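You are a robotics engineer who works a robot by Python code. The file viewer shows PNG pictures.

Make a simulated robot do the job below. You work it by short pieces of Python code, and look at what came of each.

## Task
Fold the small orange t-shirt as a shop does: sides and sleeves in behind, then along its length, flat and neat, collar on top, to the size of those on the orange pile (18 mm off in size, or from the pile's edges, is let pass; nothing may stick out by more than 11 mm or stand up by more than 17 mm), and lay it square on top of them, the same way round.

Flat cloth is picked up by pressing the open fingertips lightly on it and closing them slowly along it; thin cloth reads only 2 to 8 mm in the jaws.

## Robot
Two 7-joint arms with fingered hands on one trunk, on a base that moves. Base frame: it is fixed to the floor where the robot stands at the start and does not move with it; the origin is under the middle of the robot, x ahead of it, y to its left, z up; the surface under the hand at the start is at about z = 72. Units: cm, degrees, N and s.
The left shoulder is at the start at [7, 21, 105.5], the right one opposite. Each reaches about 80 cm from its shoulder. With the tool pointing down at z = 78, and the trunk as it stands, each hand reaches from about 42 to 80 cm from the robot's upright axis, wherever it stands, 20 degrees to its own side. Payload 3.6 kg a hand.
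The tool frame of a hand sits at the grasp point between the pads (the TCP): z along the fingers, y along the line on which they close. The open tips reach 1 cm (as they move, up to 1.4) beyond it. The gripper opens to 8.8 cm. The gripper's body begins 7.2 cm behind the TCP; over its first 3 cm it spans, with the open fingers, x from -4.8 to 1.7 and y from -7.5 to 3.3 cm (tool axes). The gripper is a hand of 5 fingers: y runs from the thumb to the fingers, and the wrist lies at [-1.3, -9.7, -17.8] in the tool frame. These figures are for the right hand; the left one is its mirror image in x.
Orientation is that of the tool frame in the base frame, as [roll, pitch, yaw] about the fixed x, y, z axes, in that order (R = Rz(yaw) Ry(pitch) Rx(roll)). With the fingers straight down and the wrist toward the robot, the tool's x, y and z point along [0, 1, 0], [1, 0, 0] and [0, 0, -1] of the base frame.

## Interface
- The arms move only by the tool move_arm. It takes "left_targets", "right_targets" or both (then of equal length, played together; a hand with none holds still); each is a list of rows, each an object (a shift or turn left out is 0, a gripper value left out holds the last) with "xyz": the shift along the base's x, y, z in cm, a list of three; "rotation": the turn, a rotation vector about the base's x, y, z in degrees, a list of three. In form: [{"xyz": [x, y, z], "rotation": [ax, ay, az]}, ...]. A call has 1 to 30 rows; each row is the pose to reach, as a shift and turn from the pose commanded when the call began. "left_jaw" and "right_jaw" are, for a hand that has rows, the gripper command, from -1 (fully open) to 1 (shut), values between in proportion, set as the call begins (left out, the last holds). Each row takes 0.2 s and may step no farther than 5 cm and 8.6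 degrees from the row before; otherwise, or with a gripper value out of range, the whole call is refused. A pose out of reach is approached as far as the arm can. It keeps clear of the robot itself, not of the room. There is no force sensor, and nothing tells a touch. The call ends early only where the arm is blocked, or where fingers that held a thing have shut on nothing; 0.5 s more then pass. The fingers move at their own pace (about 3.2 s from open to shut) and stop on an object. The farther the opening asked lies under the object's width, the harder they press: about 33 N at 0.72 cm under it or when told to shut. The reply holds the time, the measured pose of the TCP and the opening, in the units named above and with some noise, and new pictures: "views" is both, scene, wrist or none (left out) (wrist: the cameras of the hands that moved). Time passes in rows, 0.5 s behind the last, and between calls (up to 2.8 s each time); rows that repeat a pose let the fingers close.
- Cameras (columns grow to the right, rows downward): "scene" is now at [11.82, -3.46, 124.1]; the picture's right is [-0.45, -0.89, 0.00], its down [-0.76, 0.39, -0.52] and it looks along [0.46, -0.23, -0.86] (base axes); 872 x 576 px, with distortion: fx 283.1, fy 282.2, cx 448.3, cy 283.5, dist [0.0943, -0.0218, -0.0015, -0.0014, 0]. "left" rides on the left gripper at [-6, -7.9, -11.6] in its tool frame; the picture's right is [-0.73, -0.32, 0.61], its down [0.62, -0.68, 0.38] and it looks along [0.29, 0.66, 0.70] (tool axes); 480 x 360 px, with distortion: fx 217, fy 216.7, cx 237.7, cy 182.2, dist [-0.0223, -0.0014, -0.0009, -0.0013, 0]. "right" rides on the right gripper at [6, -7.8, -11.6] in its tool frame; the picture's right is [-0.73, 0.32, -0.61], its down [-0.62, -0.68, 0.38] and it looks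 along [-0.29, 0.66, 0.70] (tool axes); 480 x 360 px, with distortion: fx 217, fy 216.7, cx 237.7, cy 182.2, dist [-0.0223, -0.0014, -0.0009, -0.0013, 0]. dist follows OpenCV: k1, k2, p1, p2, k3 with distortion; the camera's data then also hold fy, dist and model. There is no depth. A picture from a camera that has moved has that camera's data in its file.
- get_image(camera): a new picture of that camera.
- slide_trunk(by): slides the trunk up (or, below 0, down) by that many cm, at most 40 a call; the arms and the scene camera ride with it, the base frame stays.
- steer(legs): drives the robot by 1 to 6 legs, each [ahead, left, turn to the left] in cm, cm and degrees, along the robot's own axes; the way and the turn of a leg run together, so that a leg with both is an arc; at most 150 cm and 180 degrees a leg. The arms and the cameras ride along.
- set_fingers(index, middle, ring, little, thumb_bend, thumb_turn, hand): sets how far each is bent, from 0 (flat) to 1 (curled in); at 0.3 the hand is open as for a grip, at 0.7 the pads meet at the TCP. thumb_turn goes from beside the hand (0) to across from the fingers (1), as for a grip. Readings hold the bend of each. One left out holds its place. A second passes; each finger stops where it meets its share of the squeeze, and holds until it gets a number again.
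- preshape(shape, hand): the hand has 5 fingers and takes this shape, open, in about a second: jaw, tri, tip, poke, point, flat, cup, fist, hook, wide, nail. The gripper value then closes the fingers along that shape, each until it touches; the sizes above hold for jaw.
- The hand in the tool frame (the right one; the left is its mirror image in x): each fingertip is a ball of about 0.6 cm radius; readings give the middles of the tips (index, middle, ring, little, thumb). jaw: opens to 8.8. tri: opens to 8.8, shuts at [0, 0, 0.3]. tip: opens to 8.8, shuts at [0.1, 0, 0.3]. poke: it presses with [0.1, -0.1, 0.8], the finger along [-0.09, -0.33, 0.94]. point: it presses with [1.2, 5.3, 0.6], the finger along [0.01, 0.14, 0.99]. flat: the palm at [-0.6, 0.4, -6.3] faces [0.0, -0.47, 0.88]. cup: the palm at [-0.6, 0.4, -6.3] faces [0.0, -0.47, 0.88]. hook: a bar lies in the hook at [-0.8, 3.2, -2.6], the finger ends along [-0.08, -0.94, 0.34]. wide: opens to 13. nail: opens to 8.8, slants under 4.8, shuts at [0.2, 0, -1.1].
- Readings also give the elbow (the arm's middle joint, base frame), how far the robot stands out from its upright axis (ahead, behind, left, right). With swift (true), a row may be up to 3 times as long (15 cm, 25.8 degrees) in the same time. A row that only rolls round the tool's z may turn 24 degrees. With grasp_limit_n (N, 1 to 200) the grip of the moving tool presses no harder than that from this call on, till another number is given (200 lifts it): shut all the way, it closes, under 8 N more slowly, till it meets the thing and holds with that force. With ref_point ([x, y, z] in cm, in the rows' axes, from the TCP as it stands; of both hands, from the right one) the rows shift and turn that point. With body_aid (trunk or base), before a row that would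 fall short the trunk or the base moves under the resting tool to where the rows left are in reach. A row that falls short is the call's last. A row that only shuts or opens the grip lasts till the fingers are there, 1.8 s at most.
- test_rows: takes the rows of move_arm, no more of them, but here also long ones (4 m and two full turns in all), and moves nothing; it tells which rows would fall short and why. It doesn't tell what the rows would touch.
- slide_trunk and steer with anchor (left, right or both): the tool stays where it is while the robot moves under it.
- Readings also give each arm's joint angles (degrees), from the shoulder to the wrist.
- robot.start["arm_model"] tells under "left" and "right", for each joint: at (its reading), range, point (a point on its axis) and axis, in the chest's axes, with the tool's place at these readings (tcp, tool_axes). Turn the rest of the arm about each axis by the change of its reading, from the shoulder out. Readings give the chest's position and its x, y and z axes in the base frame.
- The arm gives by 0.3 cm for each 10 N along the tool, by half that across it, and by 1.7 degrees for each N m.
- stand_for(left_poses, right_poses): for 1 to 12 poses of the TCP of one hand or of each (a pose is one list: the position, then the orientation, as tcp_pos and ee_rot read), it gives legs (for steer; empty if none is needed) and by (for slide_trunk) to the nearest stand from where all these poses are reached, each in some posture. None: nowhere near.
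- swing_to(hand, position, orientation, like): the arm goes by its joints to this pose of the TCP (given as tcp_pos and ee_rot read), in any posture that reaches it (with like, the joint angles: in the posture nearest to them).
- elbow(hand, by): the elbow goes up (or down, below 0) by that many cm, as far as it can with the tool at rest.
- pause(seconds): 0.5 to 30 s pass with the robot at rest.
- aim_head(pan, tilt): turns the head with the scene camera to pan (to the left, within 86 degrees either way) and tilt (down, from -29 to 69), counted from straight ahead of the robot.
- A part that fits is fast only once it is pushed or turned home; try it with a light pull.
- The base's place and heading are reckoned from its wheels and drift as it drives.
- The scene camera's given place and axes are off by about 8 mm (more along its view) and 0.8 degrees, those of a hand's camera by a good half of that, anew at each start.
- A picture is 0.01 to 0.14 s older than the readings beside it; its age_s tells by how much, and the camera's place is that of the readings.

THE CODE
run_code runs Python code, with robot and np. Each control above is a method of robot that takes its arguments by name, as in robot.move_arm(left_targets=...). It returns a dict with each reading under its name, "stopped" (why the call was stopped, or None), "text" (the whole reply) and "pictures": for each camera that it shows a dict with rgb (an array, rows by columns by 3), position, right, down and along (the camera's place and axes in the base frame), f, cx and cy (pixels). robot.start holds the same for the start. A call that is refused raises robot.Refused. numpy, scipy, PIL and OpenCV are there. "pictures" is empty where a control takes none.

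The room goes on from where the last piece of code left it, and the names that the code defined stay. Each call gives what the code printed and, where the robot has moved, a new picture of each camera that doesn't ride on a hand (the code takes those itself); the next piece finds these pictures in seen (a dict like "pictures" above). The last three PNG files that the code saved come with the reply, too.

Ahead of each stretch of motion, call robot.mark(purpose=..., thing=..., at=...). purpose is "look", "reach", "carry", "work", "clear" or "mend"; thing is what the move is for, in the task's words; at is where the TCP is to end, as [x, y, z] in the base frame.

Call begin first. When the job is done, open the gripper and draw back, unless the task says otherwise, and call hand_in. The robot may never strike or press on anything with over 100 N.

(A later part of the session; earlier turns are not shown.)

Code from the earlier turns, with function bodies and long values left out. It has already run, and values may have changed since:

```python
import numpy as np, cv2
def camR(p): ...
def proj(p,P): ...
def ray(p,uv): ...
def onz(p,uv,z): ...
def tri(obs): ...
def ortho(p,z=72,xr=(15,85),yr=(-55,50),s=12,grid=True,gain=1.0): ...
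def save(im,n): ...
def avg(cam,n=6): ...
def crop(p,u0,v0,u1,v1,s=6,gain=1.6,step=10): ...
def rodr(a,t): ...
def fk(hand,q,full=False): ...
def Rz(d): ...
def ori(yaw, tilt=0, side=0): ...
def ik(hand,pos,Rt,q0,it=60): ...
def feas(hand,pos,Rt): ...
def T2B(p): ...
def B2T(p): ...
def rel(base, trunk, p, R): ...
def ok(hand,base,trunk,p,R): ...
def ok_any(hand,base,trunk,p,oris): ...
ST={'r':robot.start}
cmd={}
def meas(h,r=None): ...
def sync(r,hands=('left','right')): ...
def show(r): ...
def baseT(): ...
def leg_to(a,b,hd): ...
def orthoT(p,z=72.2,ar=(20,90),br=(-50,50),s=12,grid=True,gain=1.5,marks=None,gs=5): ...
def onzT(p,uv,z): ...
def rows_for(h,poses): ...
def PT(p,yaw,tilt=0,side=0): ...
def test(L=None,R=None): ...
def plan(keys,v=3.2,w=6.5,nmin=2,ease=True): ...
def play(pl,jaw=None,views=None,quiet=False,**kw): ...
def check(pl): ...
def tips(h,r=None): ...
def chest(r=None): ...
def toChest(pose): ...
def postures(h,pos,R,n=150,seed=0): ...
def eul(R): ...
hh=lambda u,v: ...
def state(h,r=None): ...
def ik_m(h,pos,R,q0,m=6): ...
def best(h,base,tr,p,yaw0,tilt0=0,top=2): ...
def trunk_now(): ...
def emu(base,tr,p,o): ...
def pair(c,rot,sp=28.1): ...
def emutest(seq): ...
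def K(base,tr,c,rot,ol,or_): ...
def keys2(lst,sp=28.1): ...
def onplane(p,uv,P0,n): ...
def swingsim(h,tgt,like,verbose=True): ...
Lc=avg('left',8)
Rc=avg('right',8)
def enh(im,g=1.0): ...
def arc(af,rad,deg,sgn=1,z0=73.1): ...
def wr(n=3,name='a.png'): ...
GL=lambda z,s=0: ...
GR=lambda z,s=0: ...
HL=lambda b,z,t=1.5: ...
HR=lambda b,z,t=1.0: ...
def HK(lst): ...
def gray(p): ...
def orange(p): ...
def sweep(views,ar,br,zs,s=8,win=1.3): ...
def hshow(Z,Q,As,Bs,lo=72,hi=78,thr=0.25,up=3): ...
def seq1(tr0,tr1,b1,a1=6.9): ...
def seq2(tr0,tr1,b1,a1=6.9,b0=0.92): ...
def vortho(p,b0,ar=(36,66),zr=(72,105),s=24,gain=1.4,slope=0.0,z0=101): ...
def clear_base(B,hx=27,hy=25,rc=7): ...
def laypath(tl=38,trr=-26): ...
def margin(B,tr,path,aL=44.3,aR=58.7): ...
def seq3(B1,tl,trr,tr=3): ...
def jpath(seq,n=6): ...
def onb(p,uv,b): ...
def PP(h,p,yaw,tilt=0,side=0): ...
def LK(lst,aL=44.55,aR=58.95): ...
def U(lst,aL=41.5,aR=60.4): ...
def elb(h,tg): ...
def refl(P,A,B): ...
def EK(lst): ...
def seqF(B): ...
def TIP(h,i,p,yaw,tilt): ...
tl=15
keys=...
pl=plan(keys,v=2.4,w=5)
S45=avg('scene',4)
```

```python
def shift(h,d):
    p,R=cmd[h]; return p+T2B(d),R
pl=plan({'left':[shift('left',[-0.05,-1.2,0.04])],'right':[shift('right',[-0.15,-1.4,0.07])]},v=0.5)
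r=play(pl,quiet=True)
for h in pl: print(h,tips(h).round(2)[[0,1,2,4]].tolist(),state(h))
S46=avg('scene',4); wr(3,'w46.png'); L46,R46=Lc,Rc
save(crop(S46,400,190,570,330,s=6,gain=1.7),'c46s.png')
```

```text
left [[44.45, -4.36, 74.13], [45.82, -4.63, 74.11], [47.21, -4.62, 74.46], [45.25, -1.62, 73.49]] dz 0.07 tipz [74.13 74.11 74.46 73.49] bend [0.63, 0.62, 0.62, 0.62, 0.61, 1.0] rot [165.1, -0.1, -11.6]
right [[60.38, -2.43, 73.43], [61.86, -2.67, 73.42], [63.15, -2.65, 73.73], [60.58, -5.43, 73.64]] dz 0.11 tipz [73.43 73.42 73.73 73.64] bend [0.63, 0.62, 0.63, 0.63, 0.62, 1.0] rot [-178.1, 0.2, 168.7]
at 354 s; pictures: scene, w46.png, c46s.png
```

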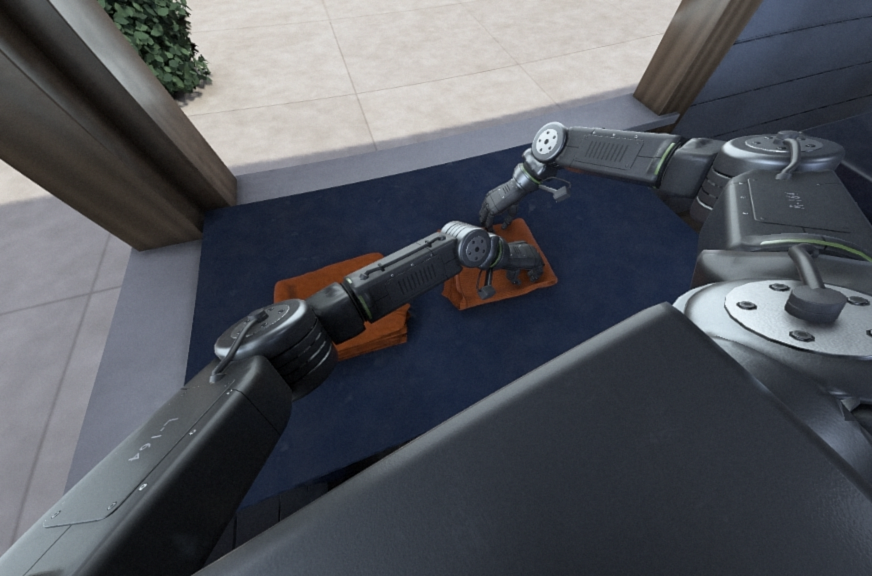

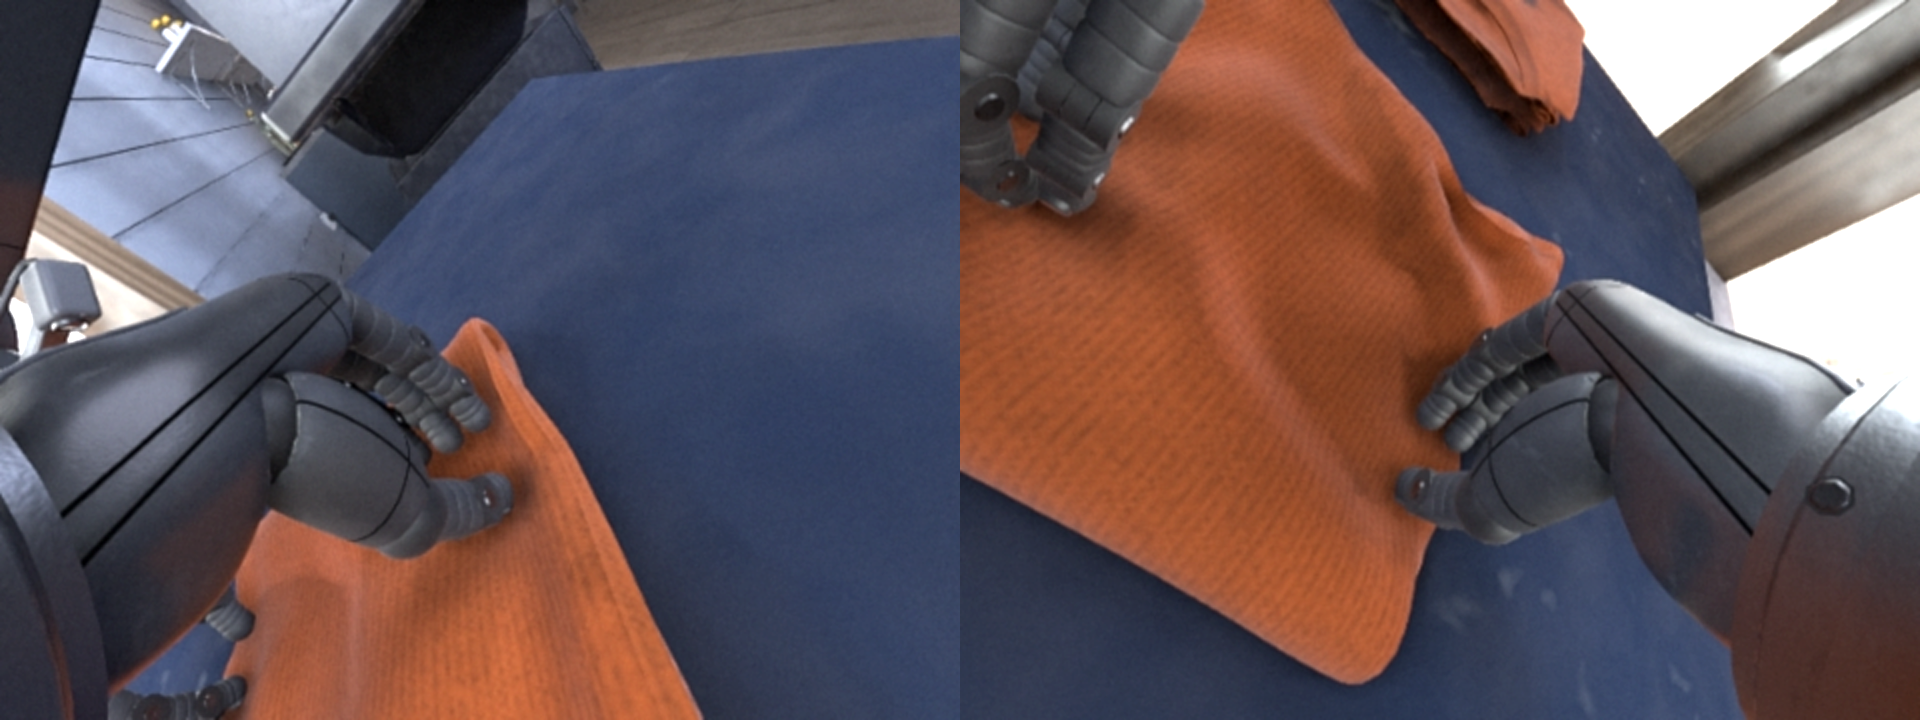

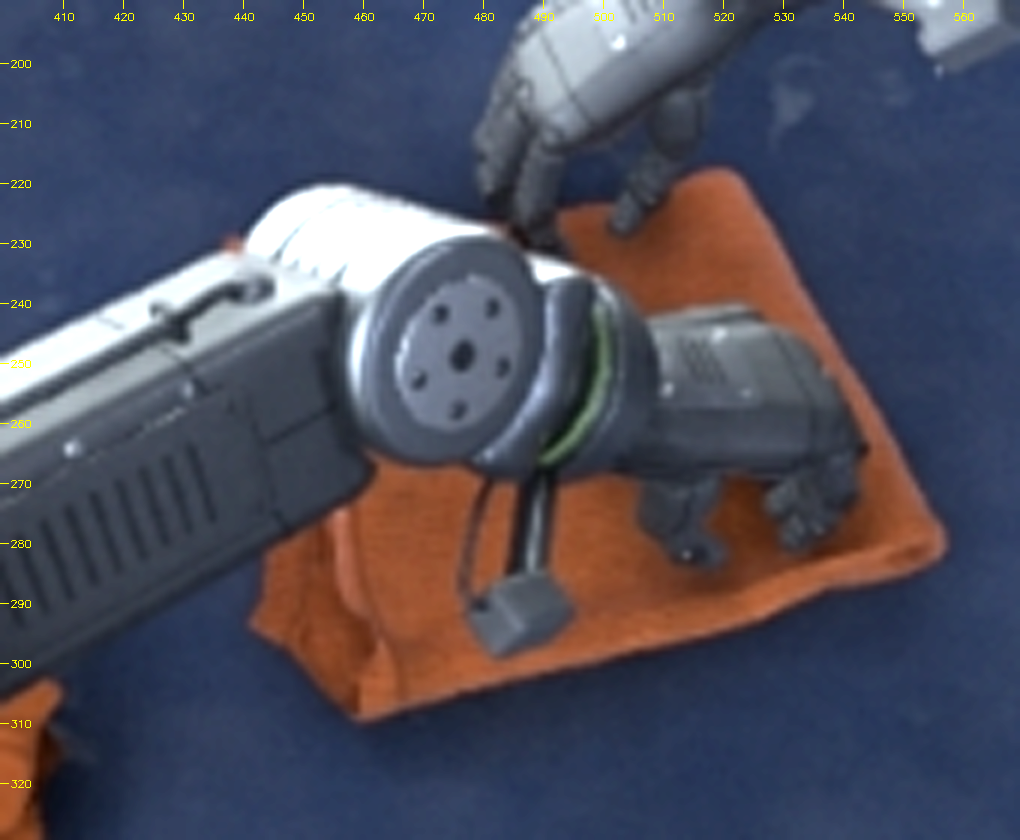

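```python
robot.mark(purpose='reach',thing='collar of the small orange t-shirt',at=list(T2B([54.2,13.8,73])))
keys={'left':[TIP('left',1,[46.0,-3.5,77.5],-95,12),TIP('left',1,[50.5,6,78.8],-95,2),TIP('left',1,[54.8,12.6,75.6],-95,-10)],
      'right':[TIP('right',1,[61.4,-2.7,75.8],85,-2),TIP('right',1,[58,-2.7,76.8],85,-1),TIP('right',1,[55.1,-2.6,75.6],85,0)]}
pl=plan(keys,v=2.4,w=5)
if check(pl):
    r=play(pl)
    for h in pl: print(h,tips(h).round(2)[[0,1,2,4]].tolist(),state(h))
    S47=avg('scene',4); wr(3,'w47.png'); L47,R47=Lc,Rc
    save(np.hstack([orthoT(L47,72.2,(42,66),(2,20),s=36,marks=tips('left')[[0,1,2,4]]),orthoT(S47,72.2,(42,66),(2,20),s=36)]),'o47.png')
```

```text
12 rows: ['every row is in reach']
t 356.7 stopped None base [10.72, 24.28, 1.4] chest [10.63, 23.92, 108.24]
  left T [54.08 14.32 76.26] err [0.06 0.22 0.  ] rot [-170.2, 0.0, -11.3] open 1.72 q [72.6, -3.5, -90.3, 69.1, 88.1, -61.2, -33.7] elb [46.0, 41.2, 99.2]
  right T [54.07 -3.65 75.85] err [ 0.13  0.23 -0.03] rot [179.9, -0.1, 168.6] open 1.74 q [56.5, 79.3, -77.8, 97.8, 119.3, -55.1, -76.2] elb [25.9, -26.2, 104.1]
left [[53.46, 13.06, 75.69], [54.84, 12.82, 75.61], [56.21, 12.67, 75.98], [54.23, 15.87, 76.24]] dz 0.00 tipz [75.69 75.61 75.98 76.24] bend [0.63, 0.62, 0.62, 0.62, 0.61, 1.0] rot [-170.2, 0.0, -11.3]
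right [[53.73, -2.12, 75.59], [55.14, -2.29, 75.58], [56.5, -2.35, 75.88], [53.89, -5.16, 75.56]] dz -0.03 tipz [75.59 75.58 75.88 75.56] bend [0.63, 0.62, 0.63, 0.63, 0.62, 1.0] rot [179.9, -0.1, 168.6]
at 357 s; pictures: scene, w47.png, o47.png
```

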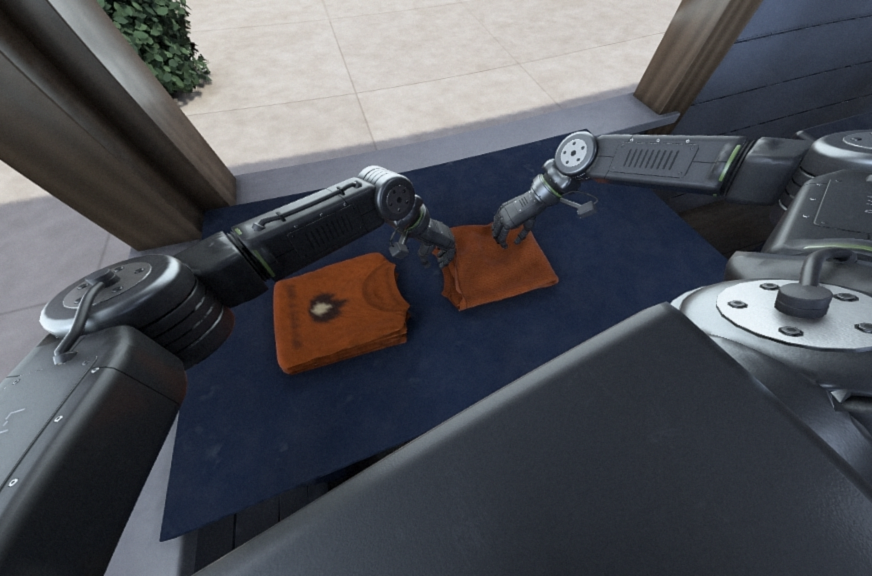

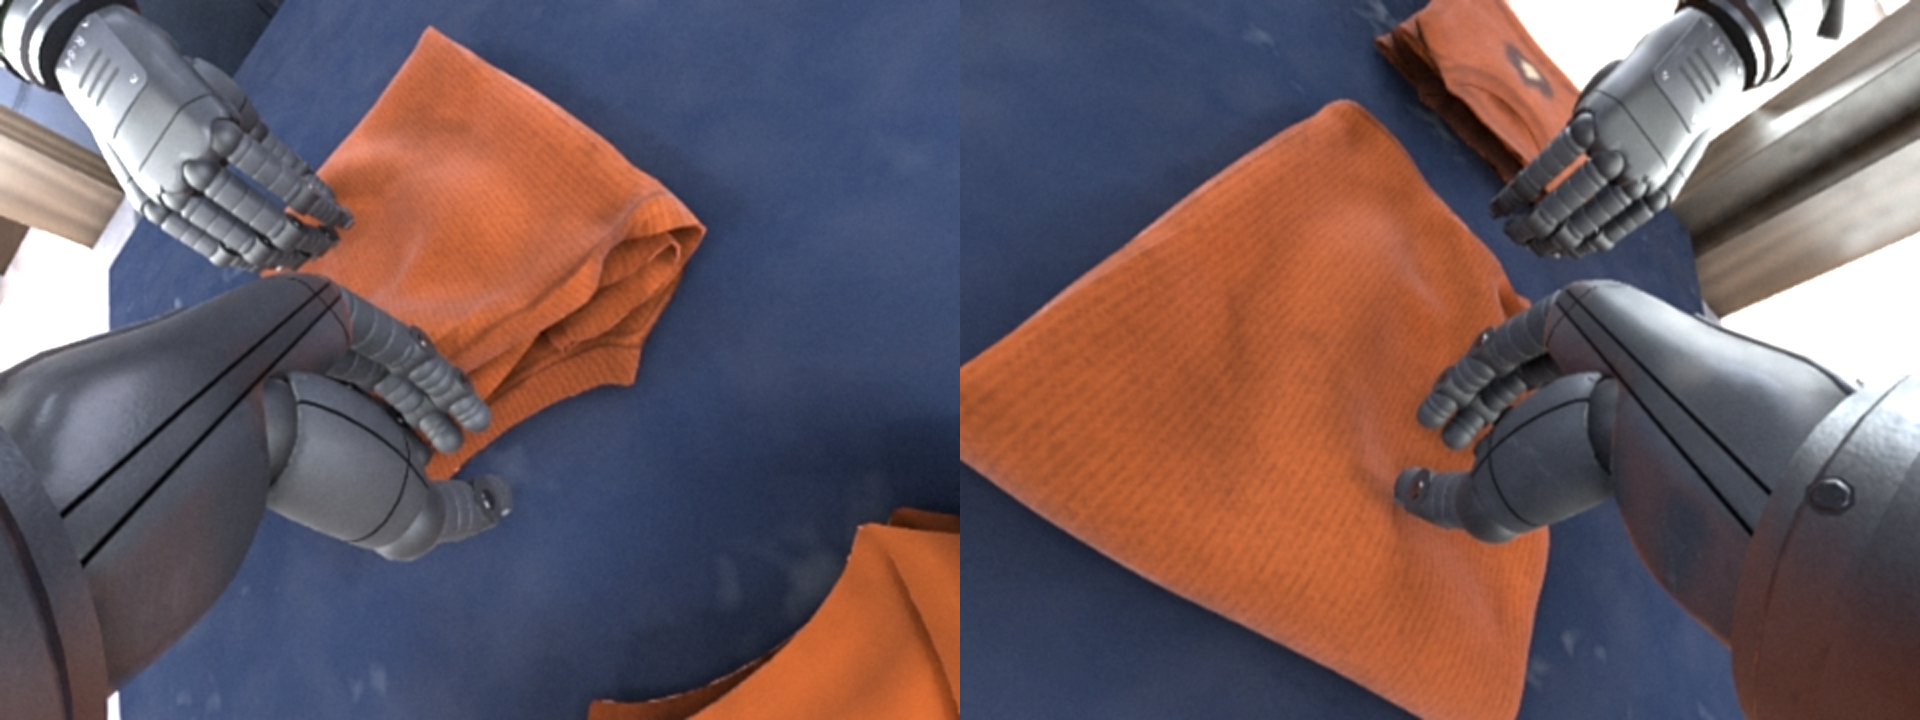

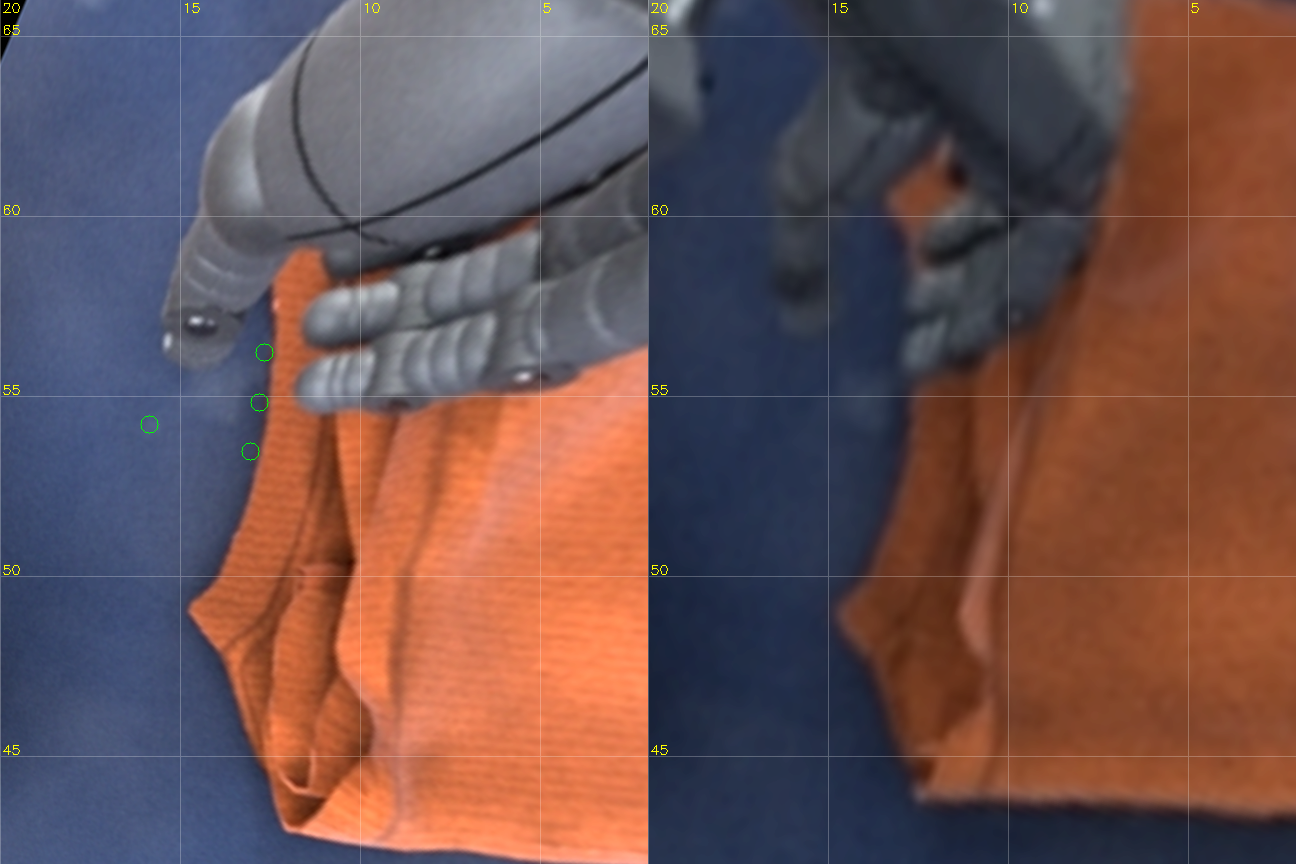

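```python
robot.mark(purpose='work',thing='hem half of the small orange t-shirt',at=list(T2B([54,-5.2,73.2])))
keys={'left':[TIP('left',1,[54.7,12.0,73.6],-95,-4),TIP('left',1,[54.7,11.75,72.52],-95,-3)],
      'right':[TIP('right',1,[55.0,-2.7,74.2],85,0),TIP('right',1,[55.0,-2.7,73.0],85,0)]}
pl=plan(keys,v=1.0,w=4)
r=play(pl,quiet=True)
for h in pl: print(h,tips(h).round(2)[[0,1,2,4]].tolist(),state(h))
S48=avg('scene',4); wr(3,'w48.png'); L48,R48=Lc,Rc
```

```text
left [[53.28, 12.22, 72.75], [54.76, 12.03, 72.8], [56.05, 11.82, 73.04], [54.07, 15.02, 72.94]] dz 0.14 tipz [72.75 72.8  73.04 72.94] bend [0.64, 0.63, 0.62, 0.62, 0.61, 1.0] rot [-177.2, -0.1, -11.3]
right [[53.63, -2.25, 73.32], [55.04, -2.42, 73.31], [56.4, -2.48, 73.61], [53.79, -5.29, 73.27]] dz 0.30 tipz [73.32 73.31 73.61 73.27] bend [0.63, 0.63, 0.63, 0.63, 0.62, 1.0] rot [179.7, 0.0, 168.6]
at 359 s; pictures: scene, w48.png
```

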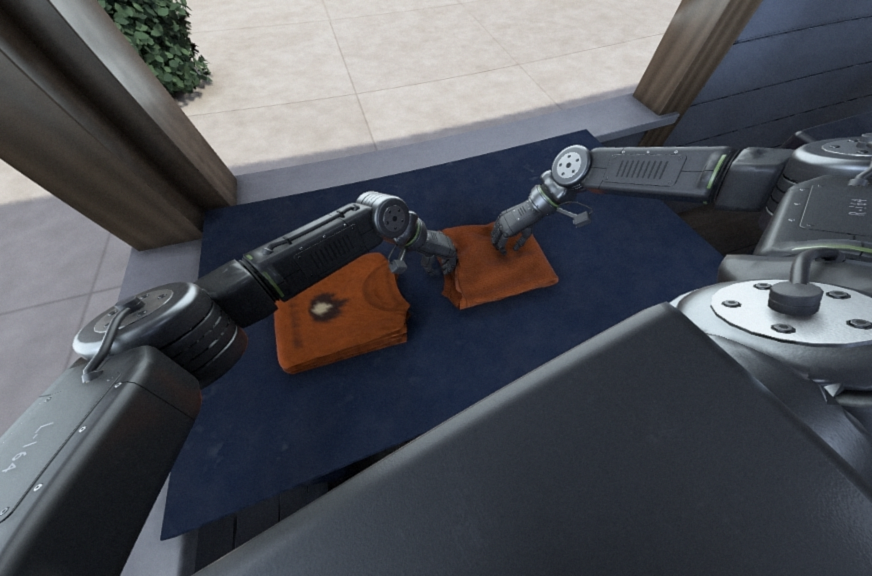

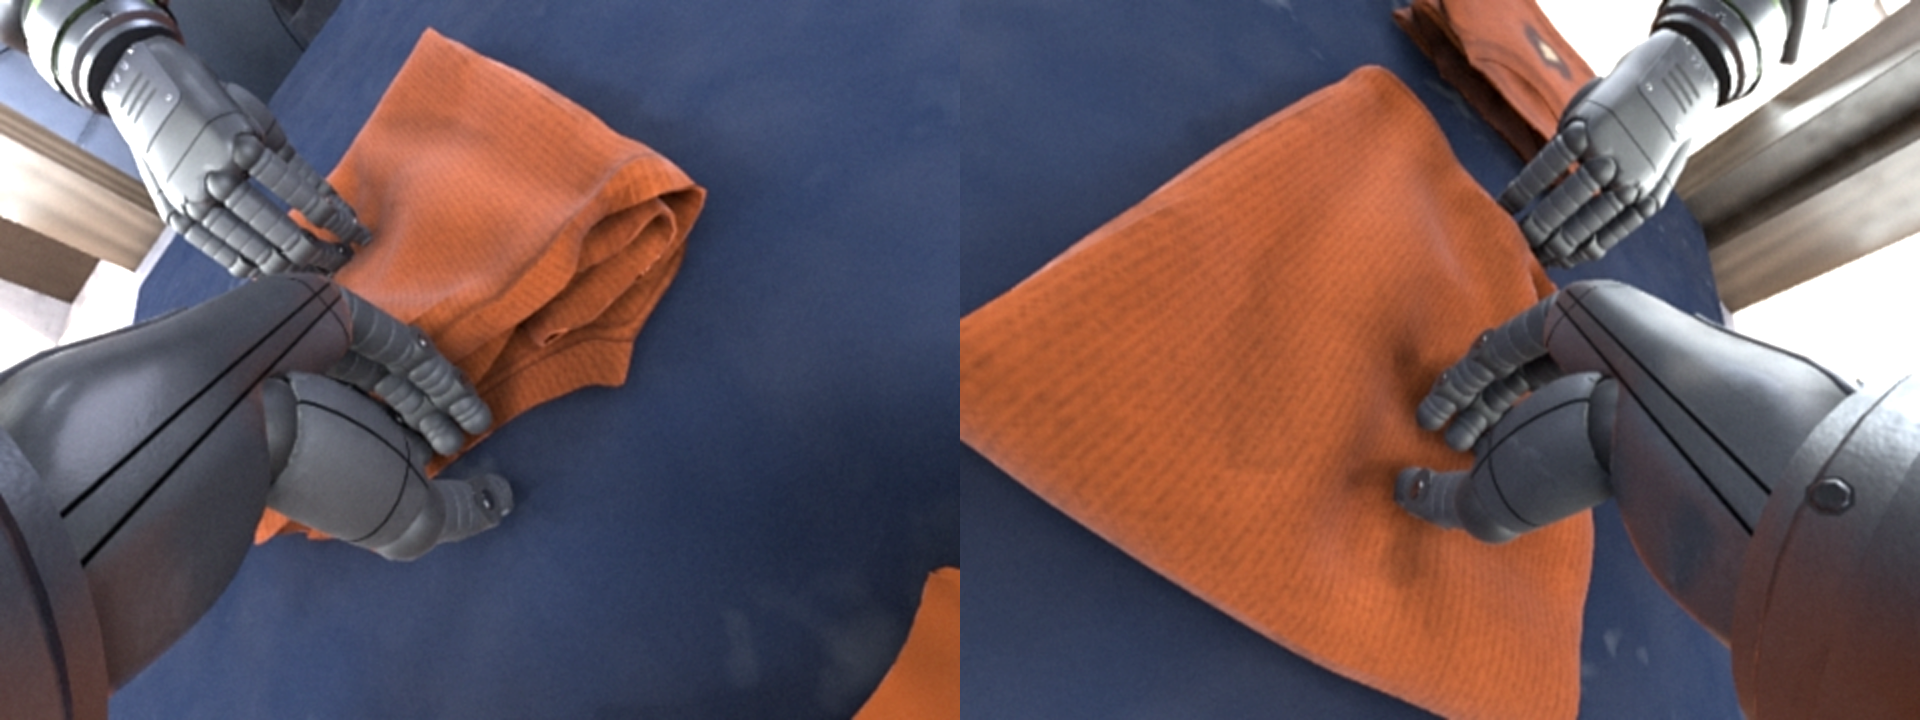

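```python
pl=plan({'right':[shift('right',[0,-0.1,0.3]),shift('right',[-0.1,-1.6,0.32])]},v=0.45)
r=play(pl,quiet=True)
for h in ('left','right'): print(h,tips(h).round(2)[[0,1,2,4]].tolist(),state(h))
S49=avg('scene',4); wr(3,'w49.png'); L49,R49=Lc,Rc
save(np.hstack([crop(L48,220,60,370,230,s=6,gain=1.6),crop(L49,220,60,370,230,s=6,gain=1.6)]),'c49.png')
save(np.hstack([crop(S48,420,200,570,320,s=6,gain=1.7),crop(S49,420,200,570,320,s=6,gain=1.7)]),'c49s.png')
```

```text
left [[53.32, 11.97, 72.75], [54.79, 12.01, 72.83], [56.08, 11.79, 73.07], [54.08, 14.99, 72.97]] dz 0.17 tipz [72.75 72.83 73.07 72.97] bend [0.62, 0.62, 0.62, 0.62, 0.61, 1.0] rot [-177.2, 0.0, -11.4]
right [[53.51, -3.76, 73.27], [54.99, -3.85, 73.45], [56.34, -3.91, 73.52], [53.72, -6.81, 73.52]] dz 0.08 tipz [73.27 73.45 73.52 73.52] bend [0.62, 0.62, 0.62, 0.63, 0.62, 1.0] rot [179.7, -0.1, 168.6]
at 361 s; pictures: scene, w49.png, c49.png, c49s.png
```

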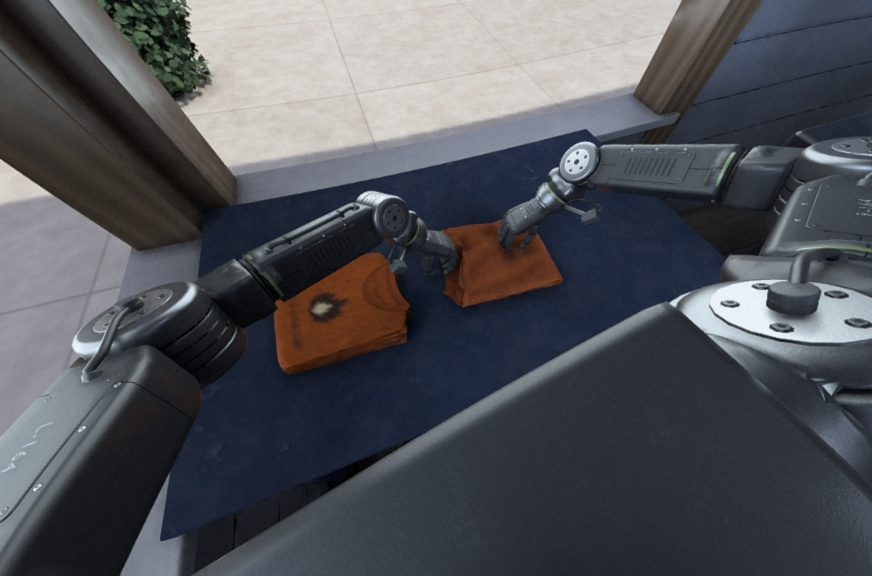

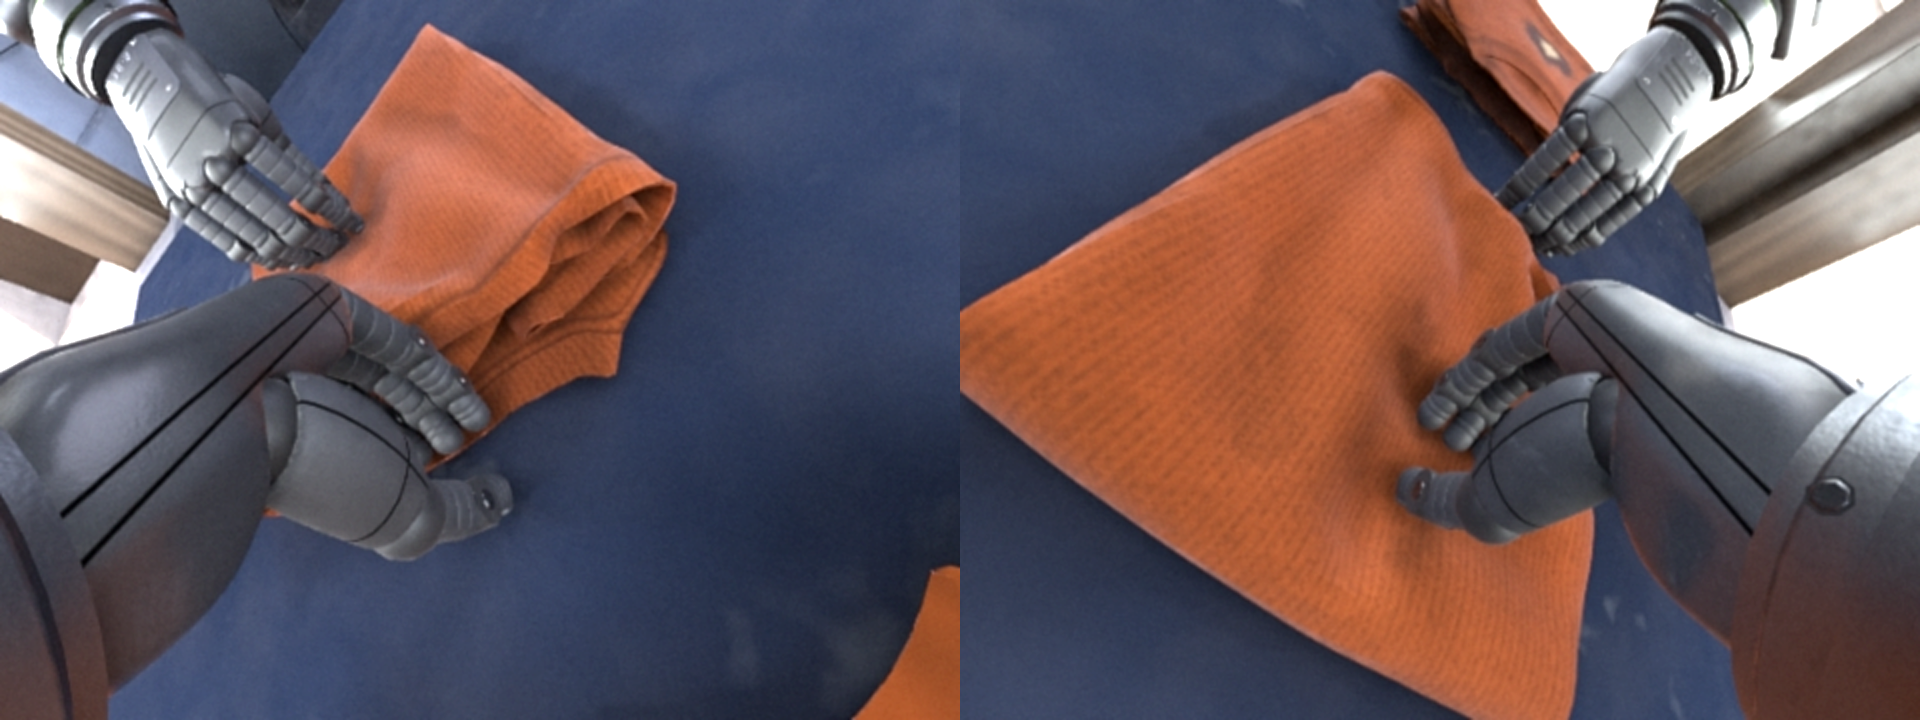

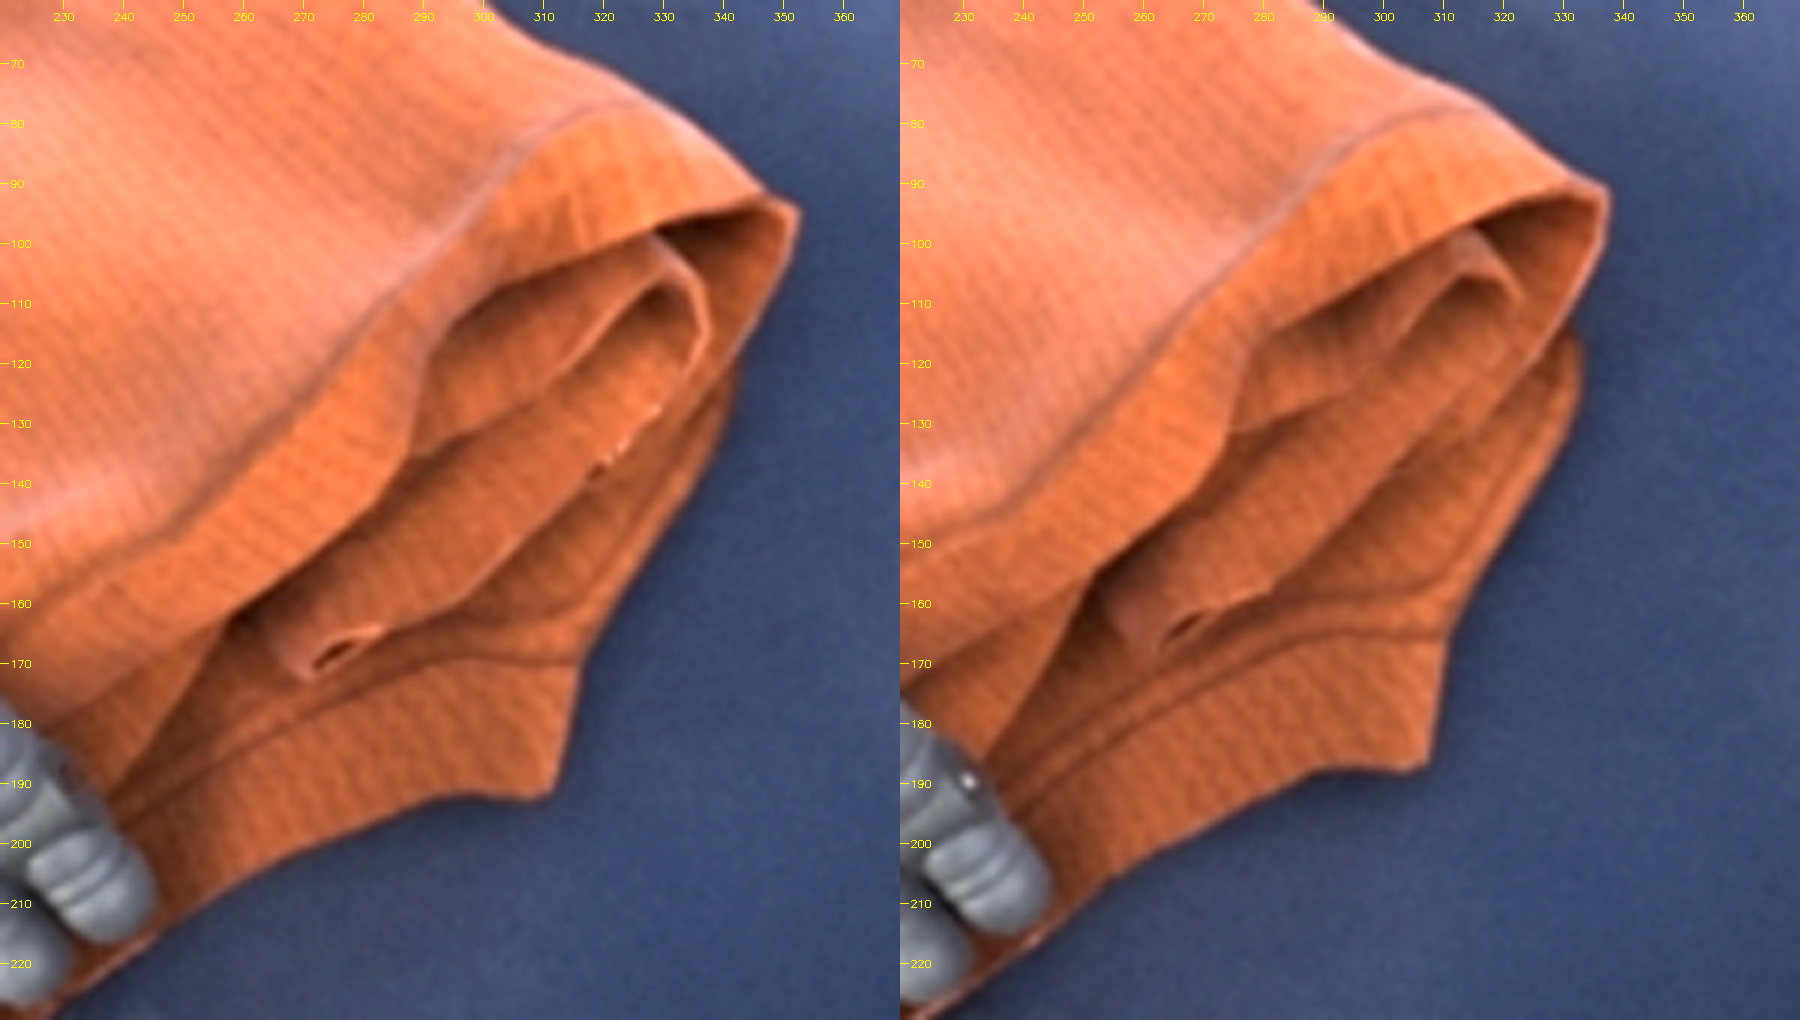

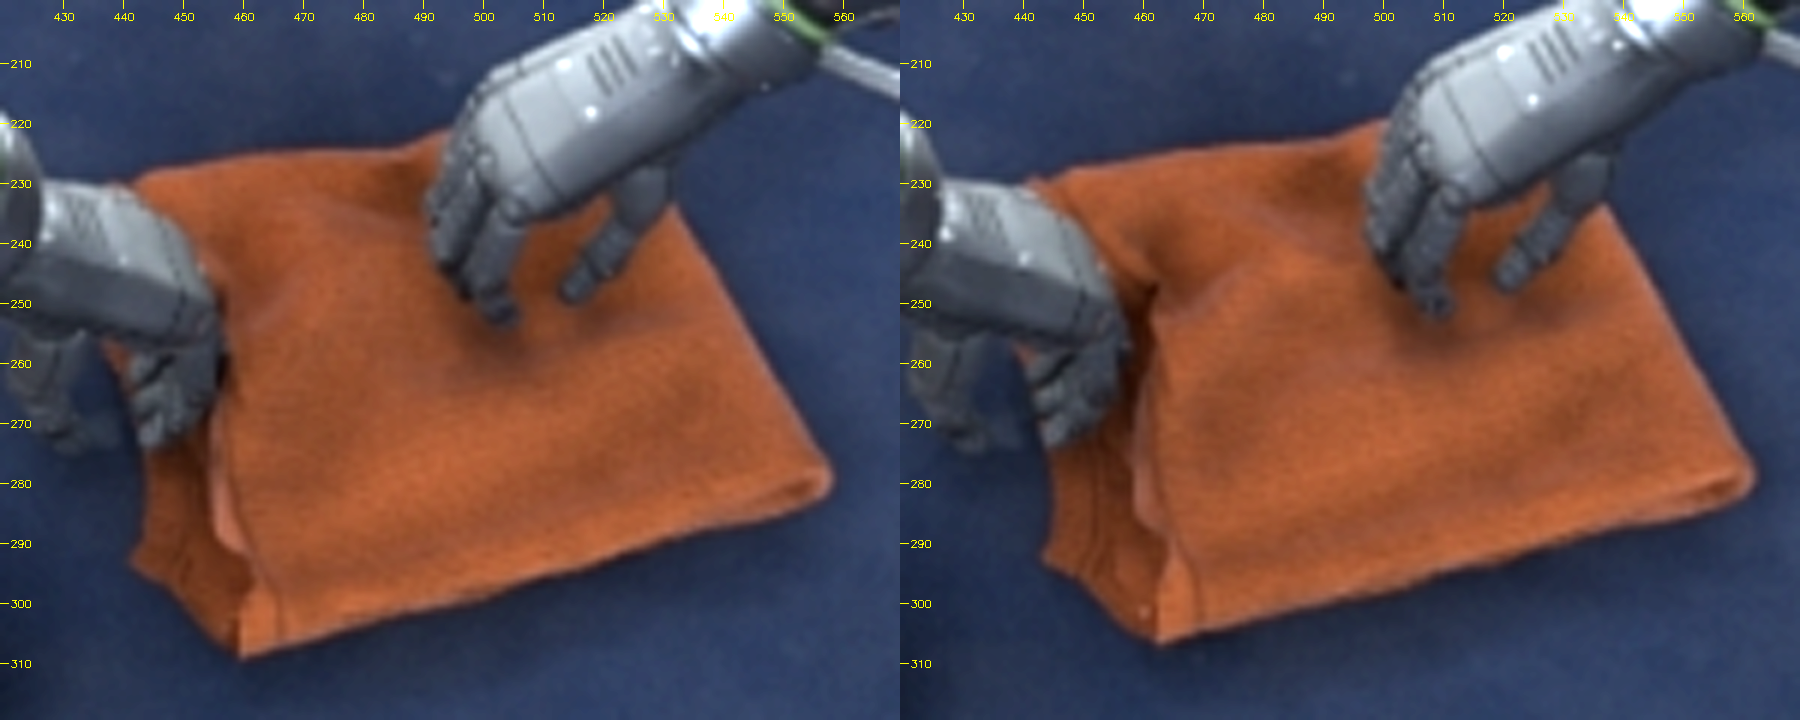

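```python
pl=plan({'right':[shift('right',[-0.1,-1.1,0.12])]},v=0.45)
r=play(pl,quiet=True)
for h in ('left','right'): print(h,tips(h).round(2)[[0,1,2,4]].tolist(),state(h))
S50=avg('scene',4); wr(3,'w50.png'); L50,R50=Lc,Rc
save(np.hstack([crop(L49,220,60,370,230,s=6,gain=1.6),crop(L50,220,60,370,230,s=6,gain=1.6)]),'c50.png')
save(np.hstack([crop(S49,420,200,570,320,s=6,gain=1.7),crop(S50,420,200,570,320,s=6,gain=1.7)]),'c50s.png')
```

```text
left [[53.3, 12.08, 72.73], [54.8, 11.98, 72.82], [56.08, 11.76, 73.06], [54.09, 14.96, 72.96]] dz 0.16 tipz [72.73 72.82 73.06 72.96] bend [0.62, 0.62, 0.62, 0.62, 0.61, 1.0] rot [-177.2, 0.0, -11.4]
right [[53.43, -5.17, 73.39], [54.74, -5.2, 73.47], [56.14, -5.44, 73.58], [53.65, -7.63, 73.54]] dz 0.02 tipz [73.39 73.47 73.58 73.54] bend [0.63, 0.63, 0.64, 0.65, 0.63, 1.0] rot [179.8, -0.1, 168.6]
at 364 s; pictures: scene, w50.png, c50.png, c50s.png
```

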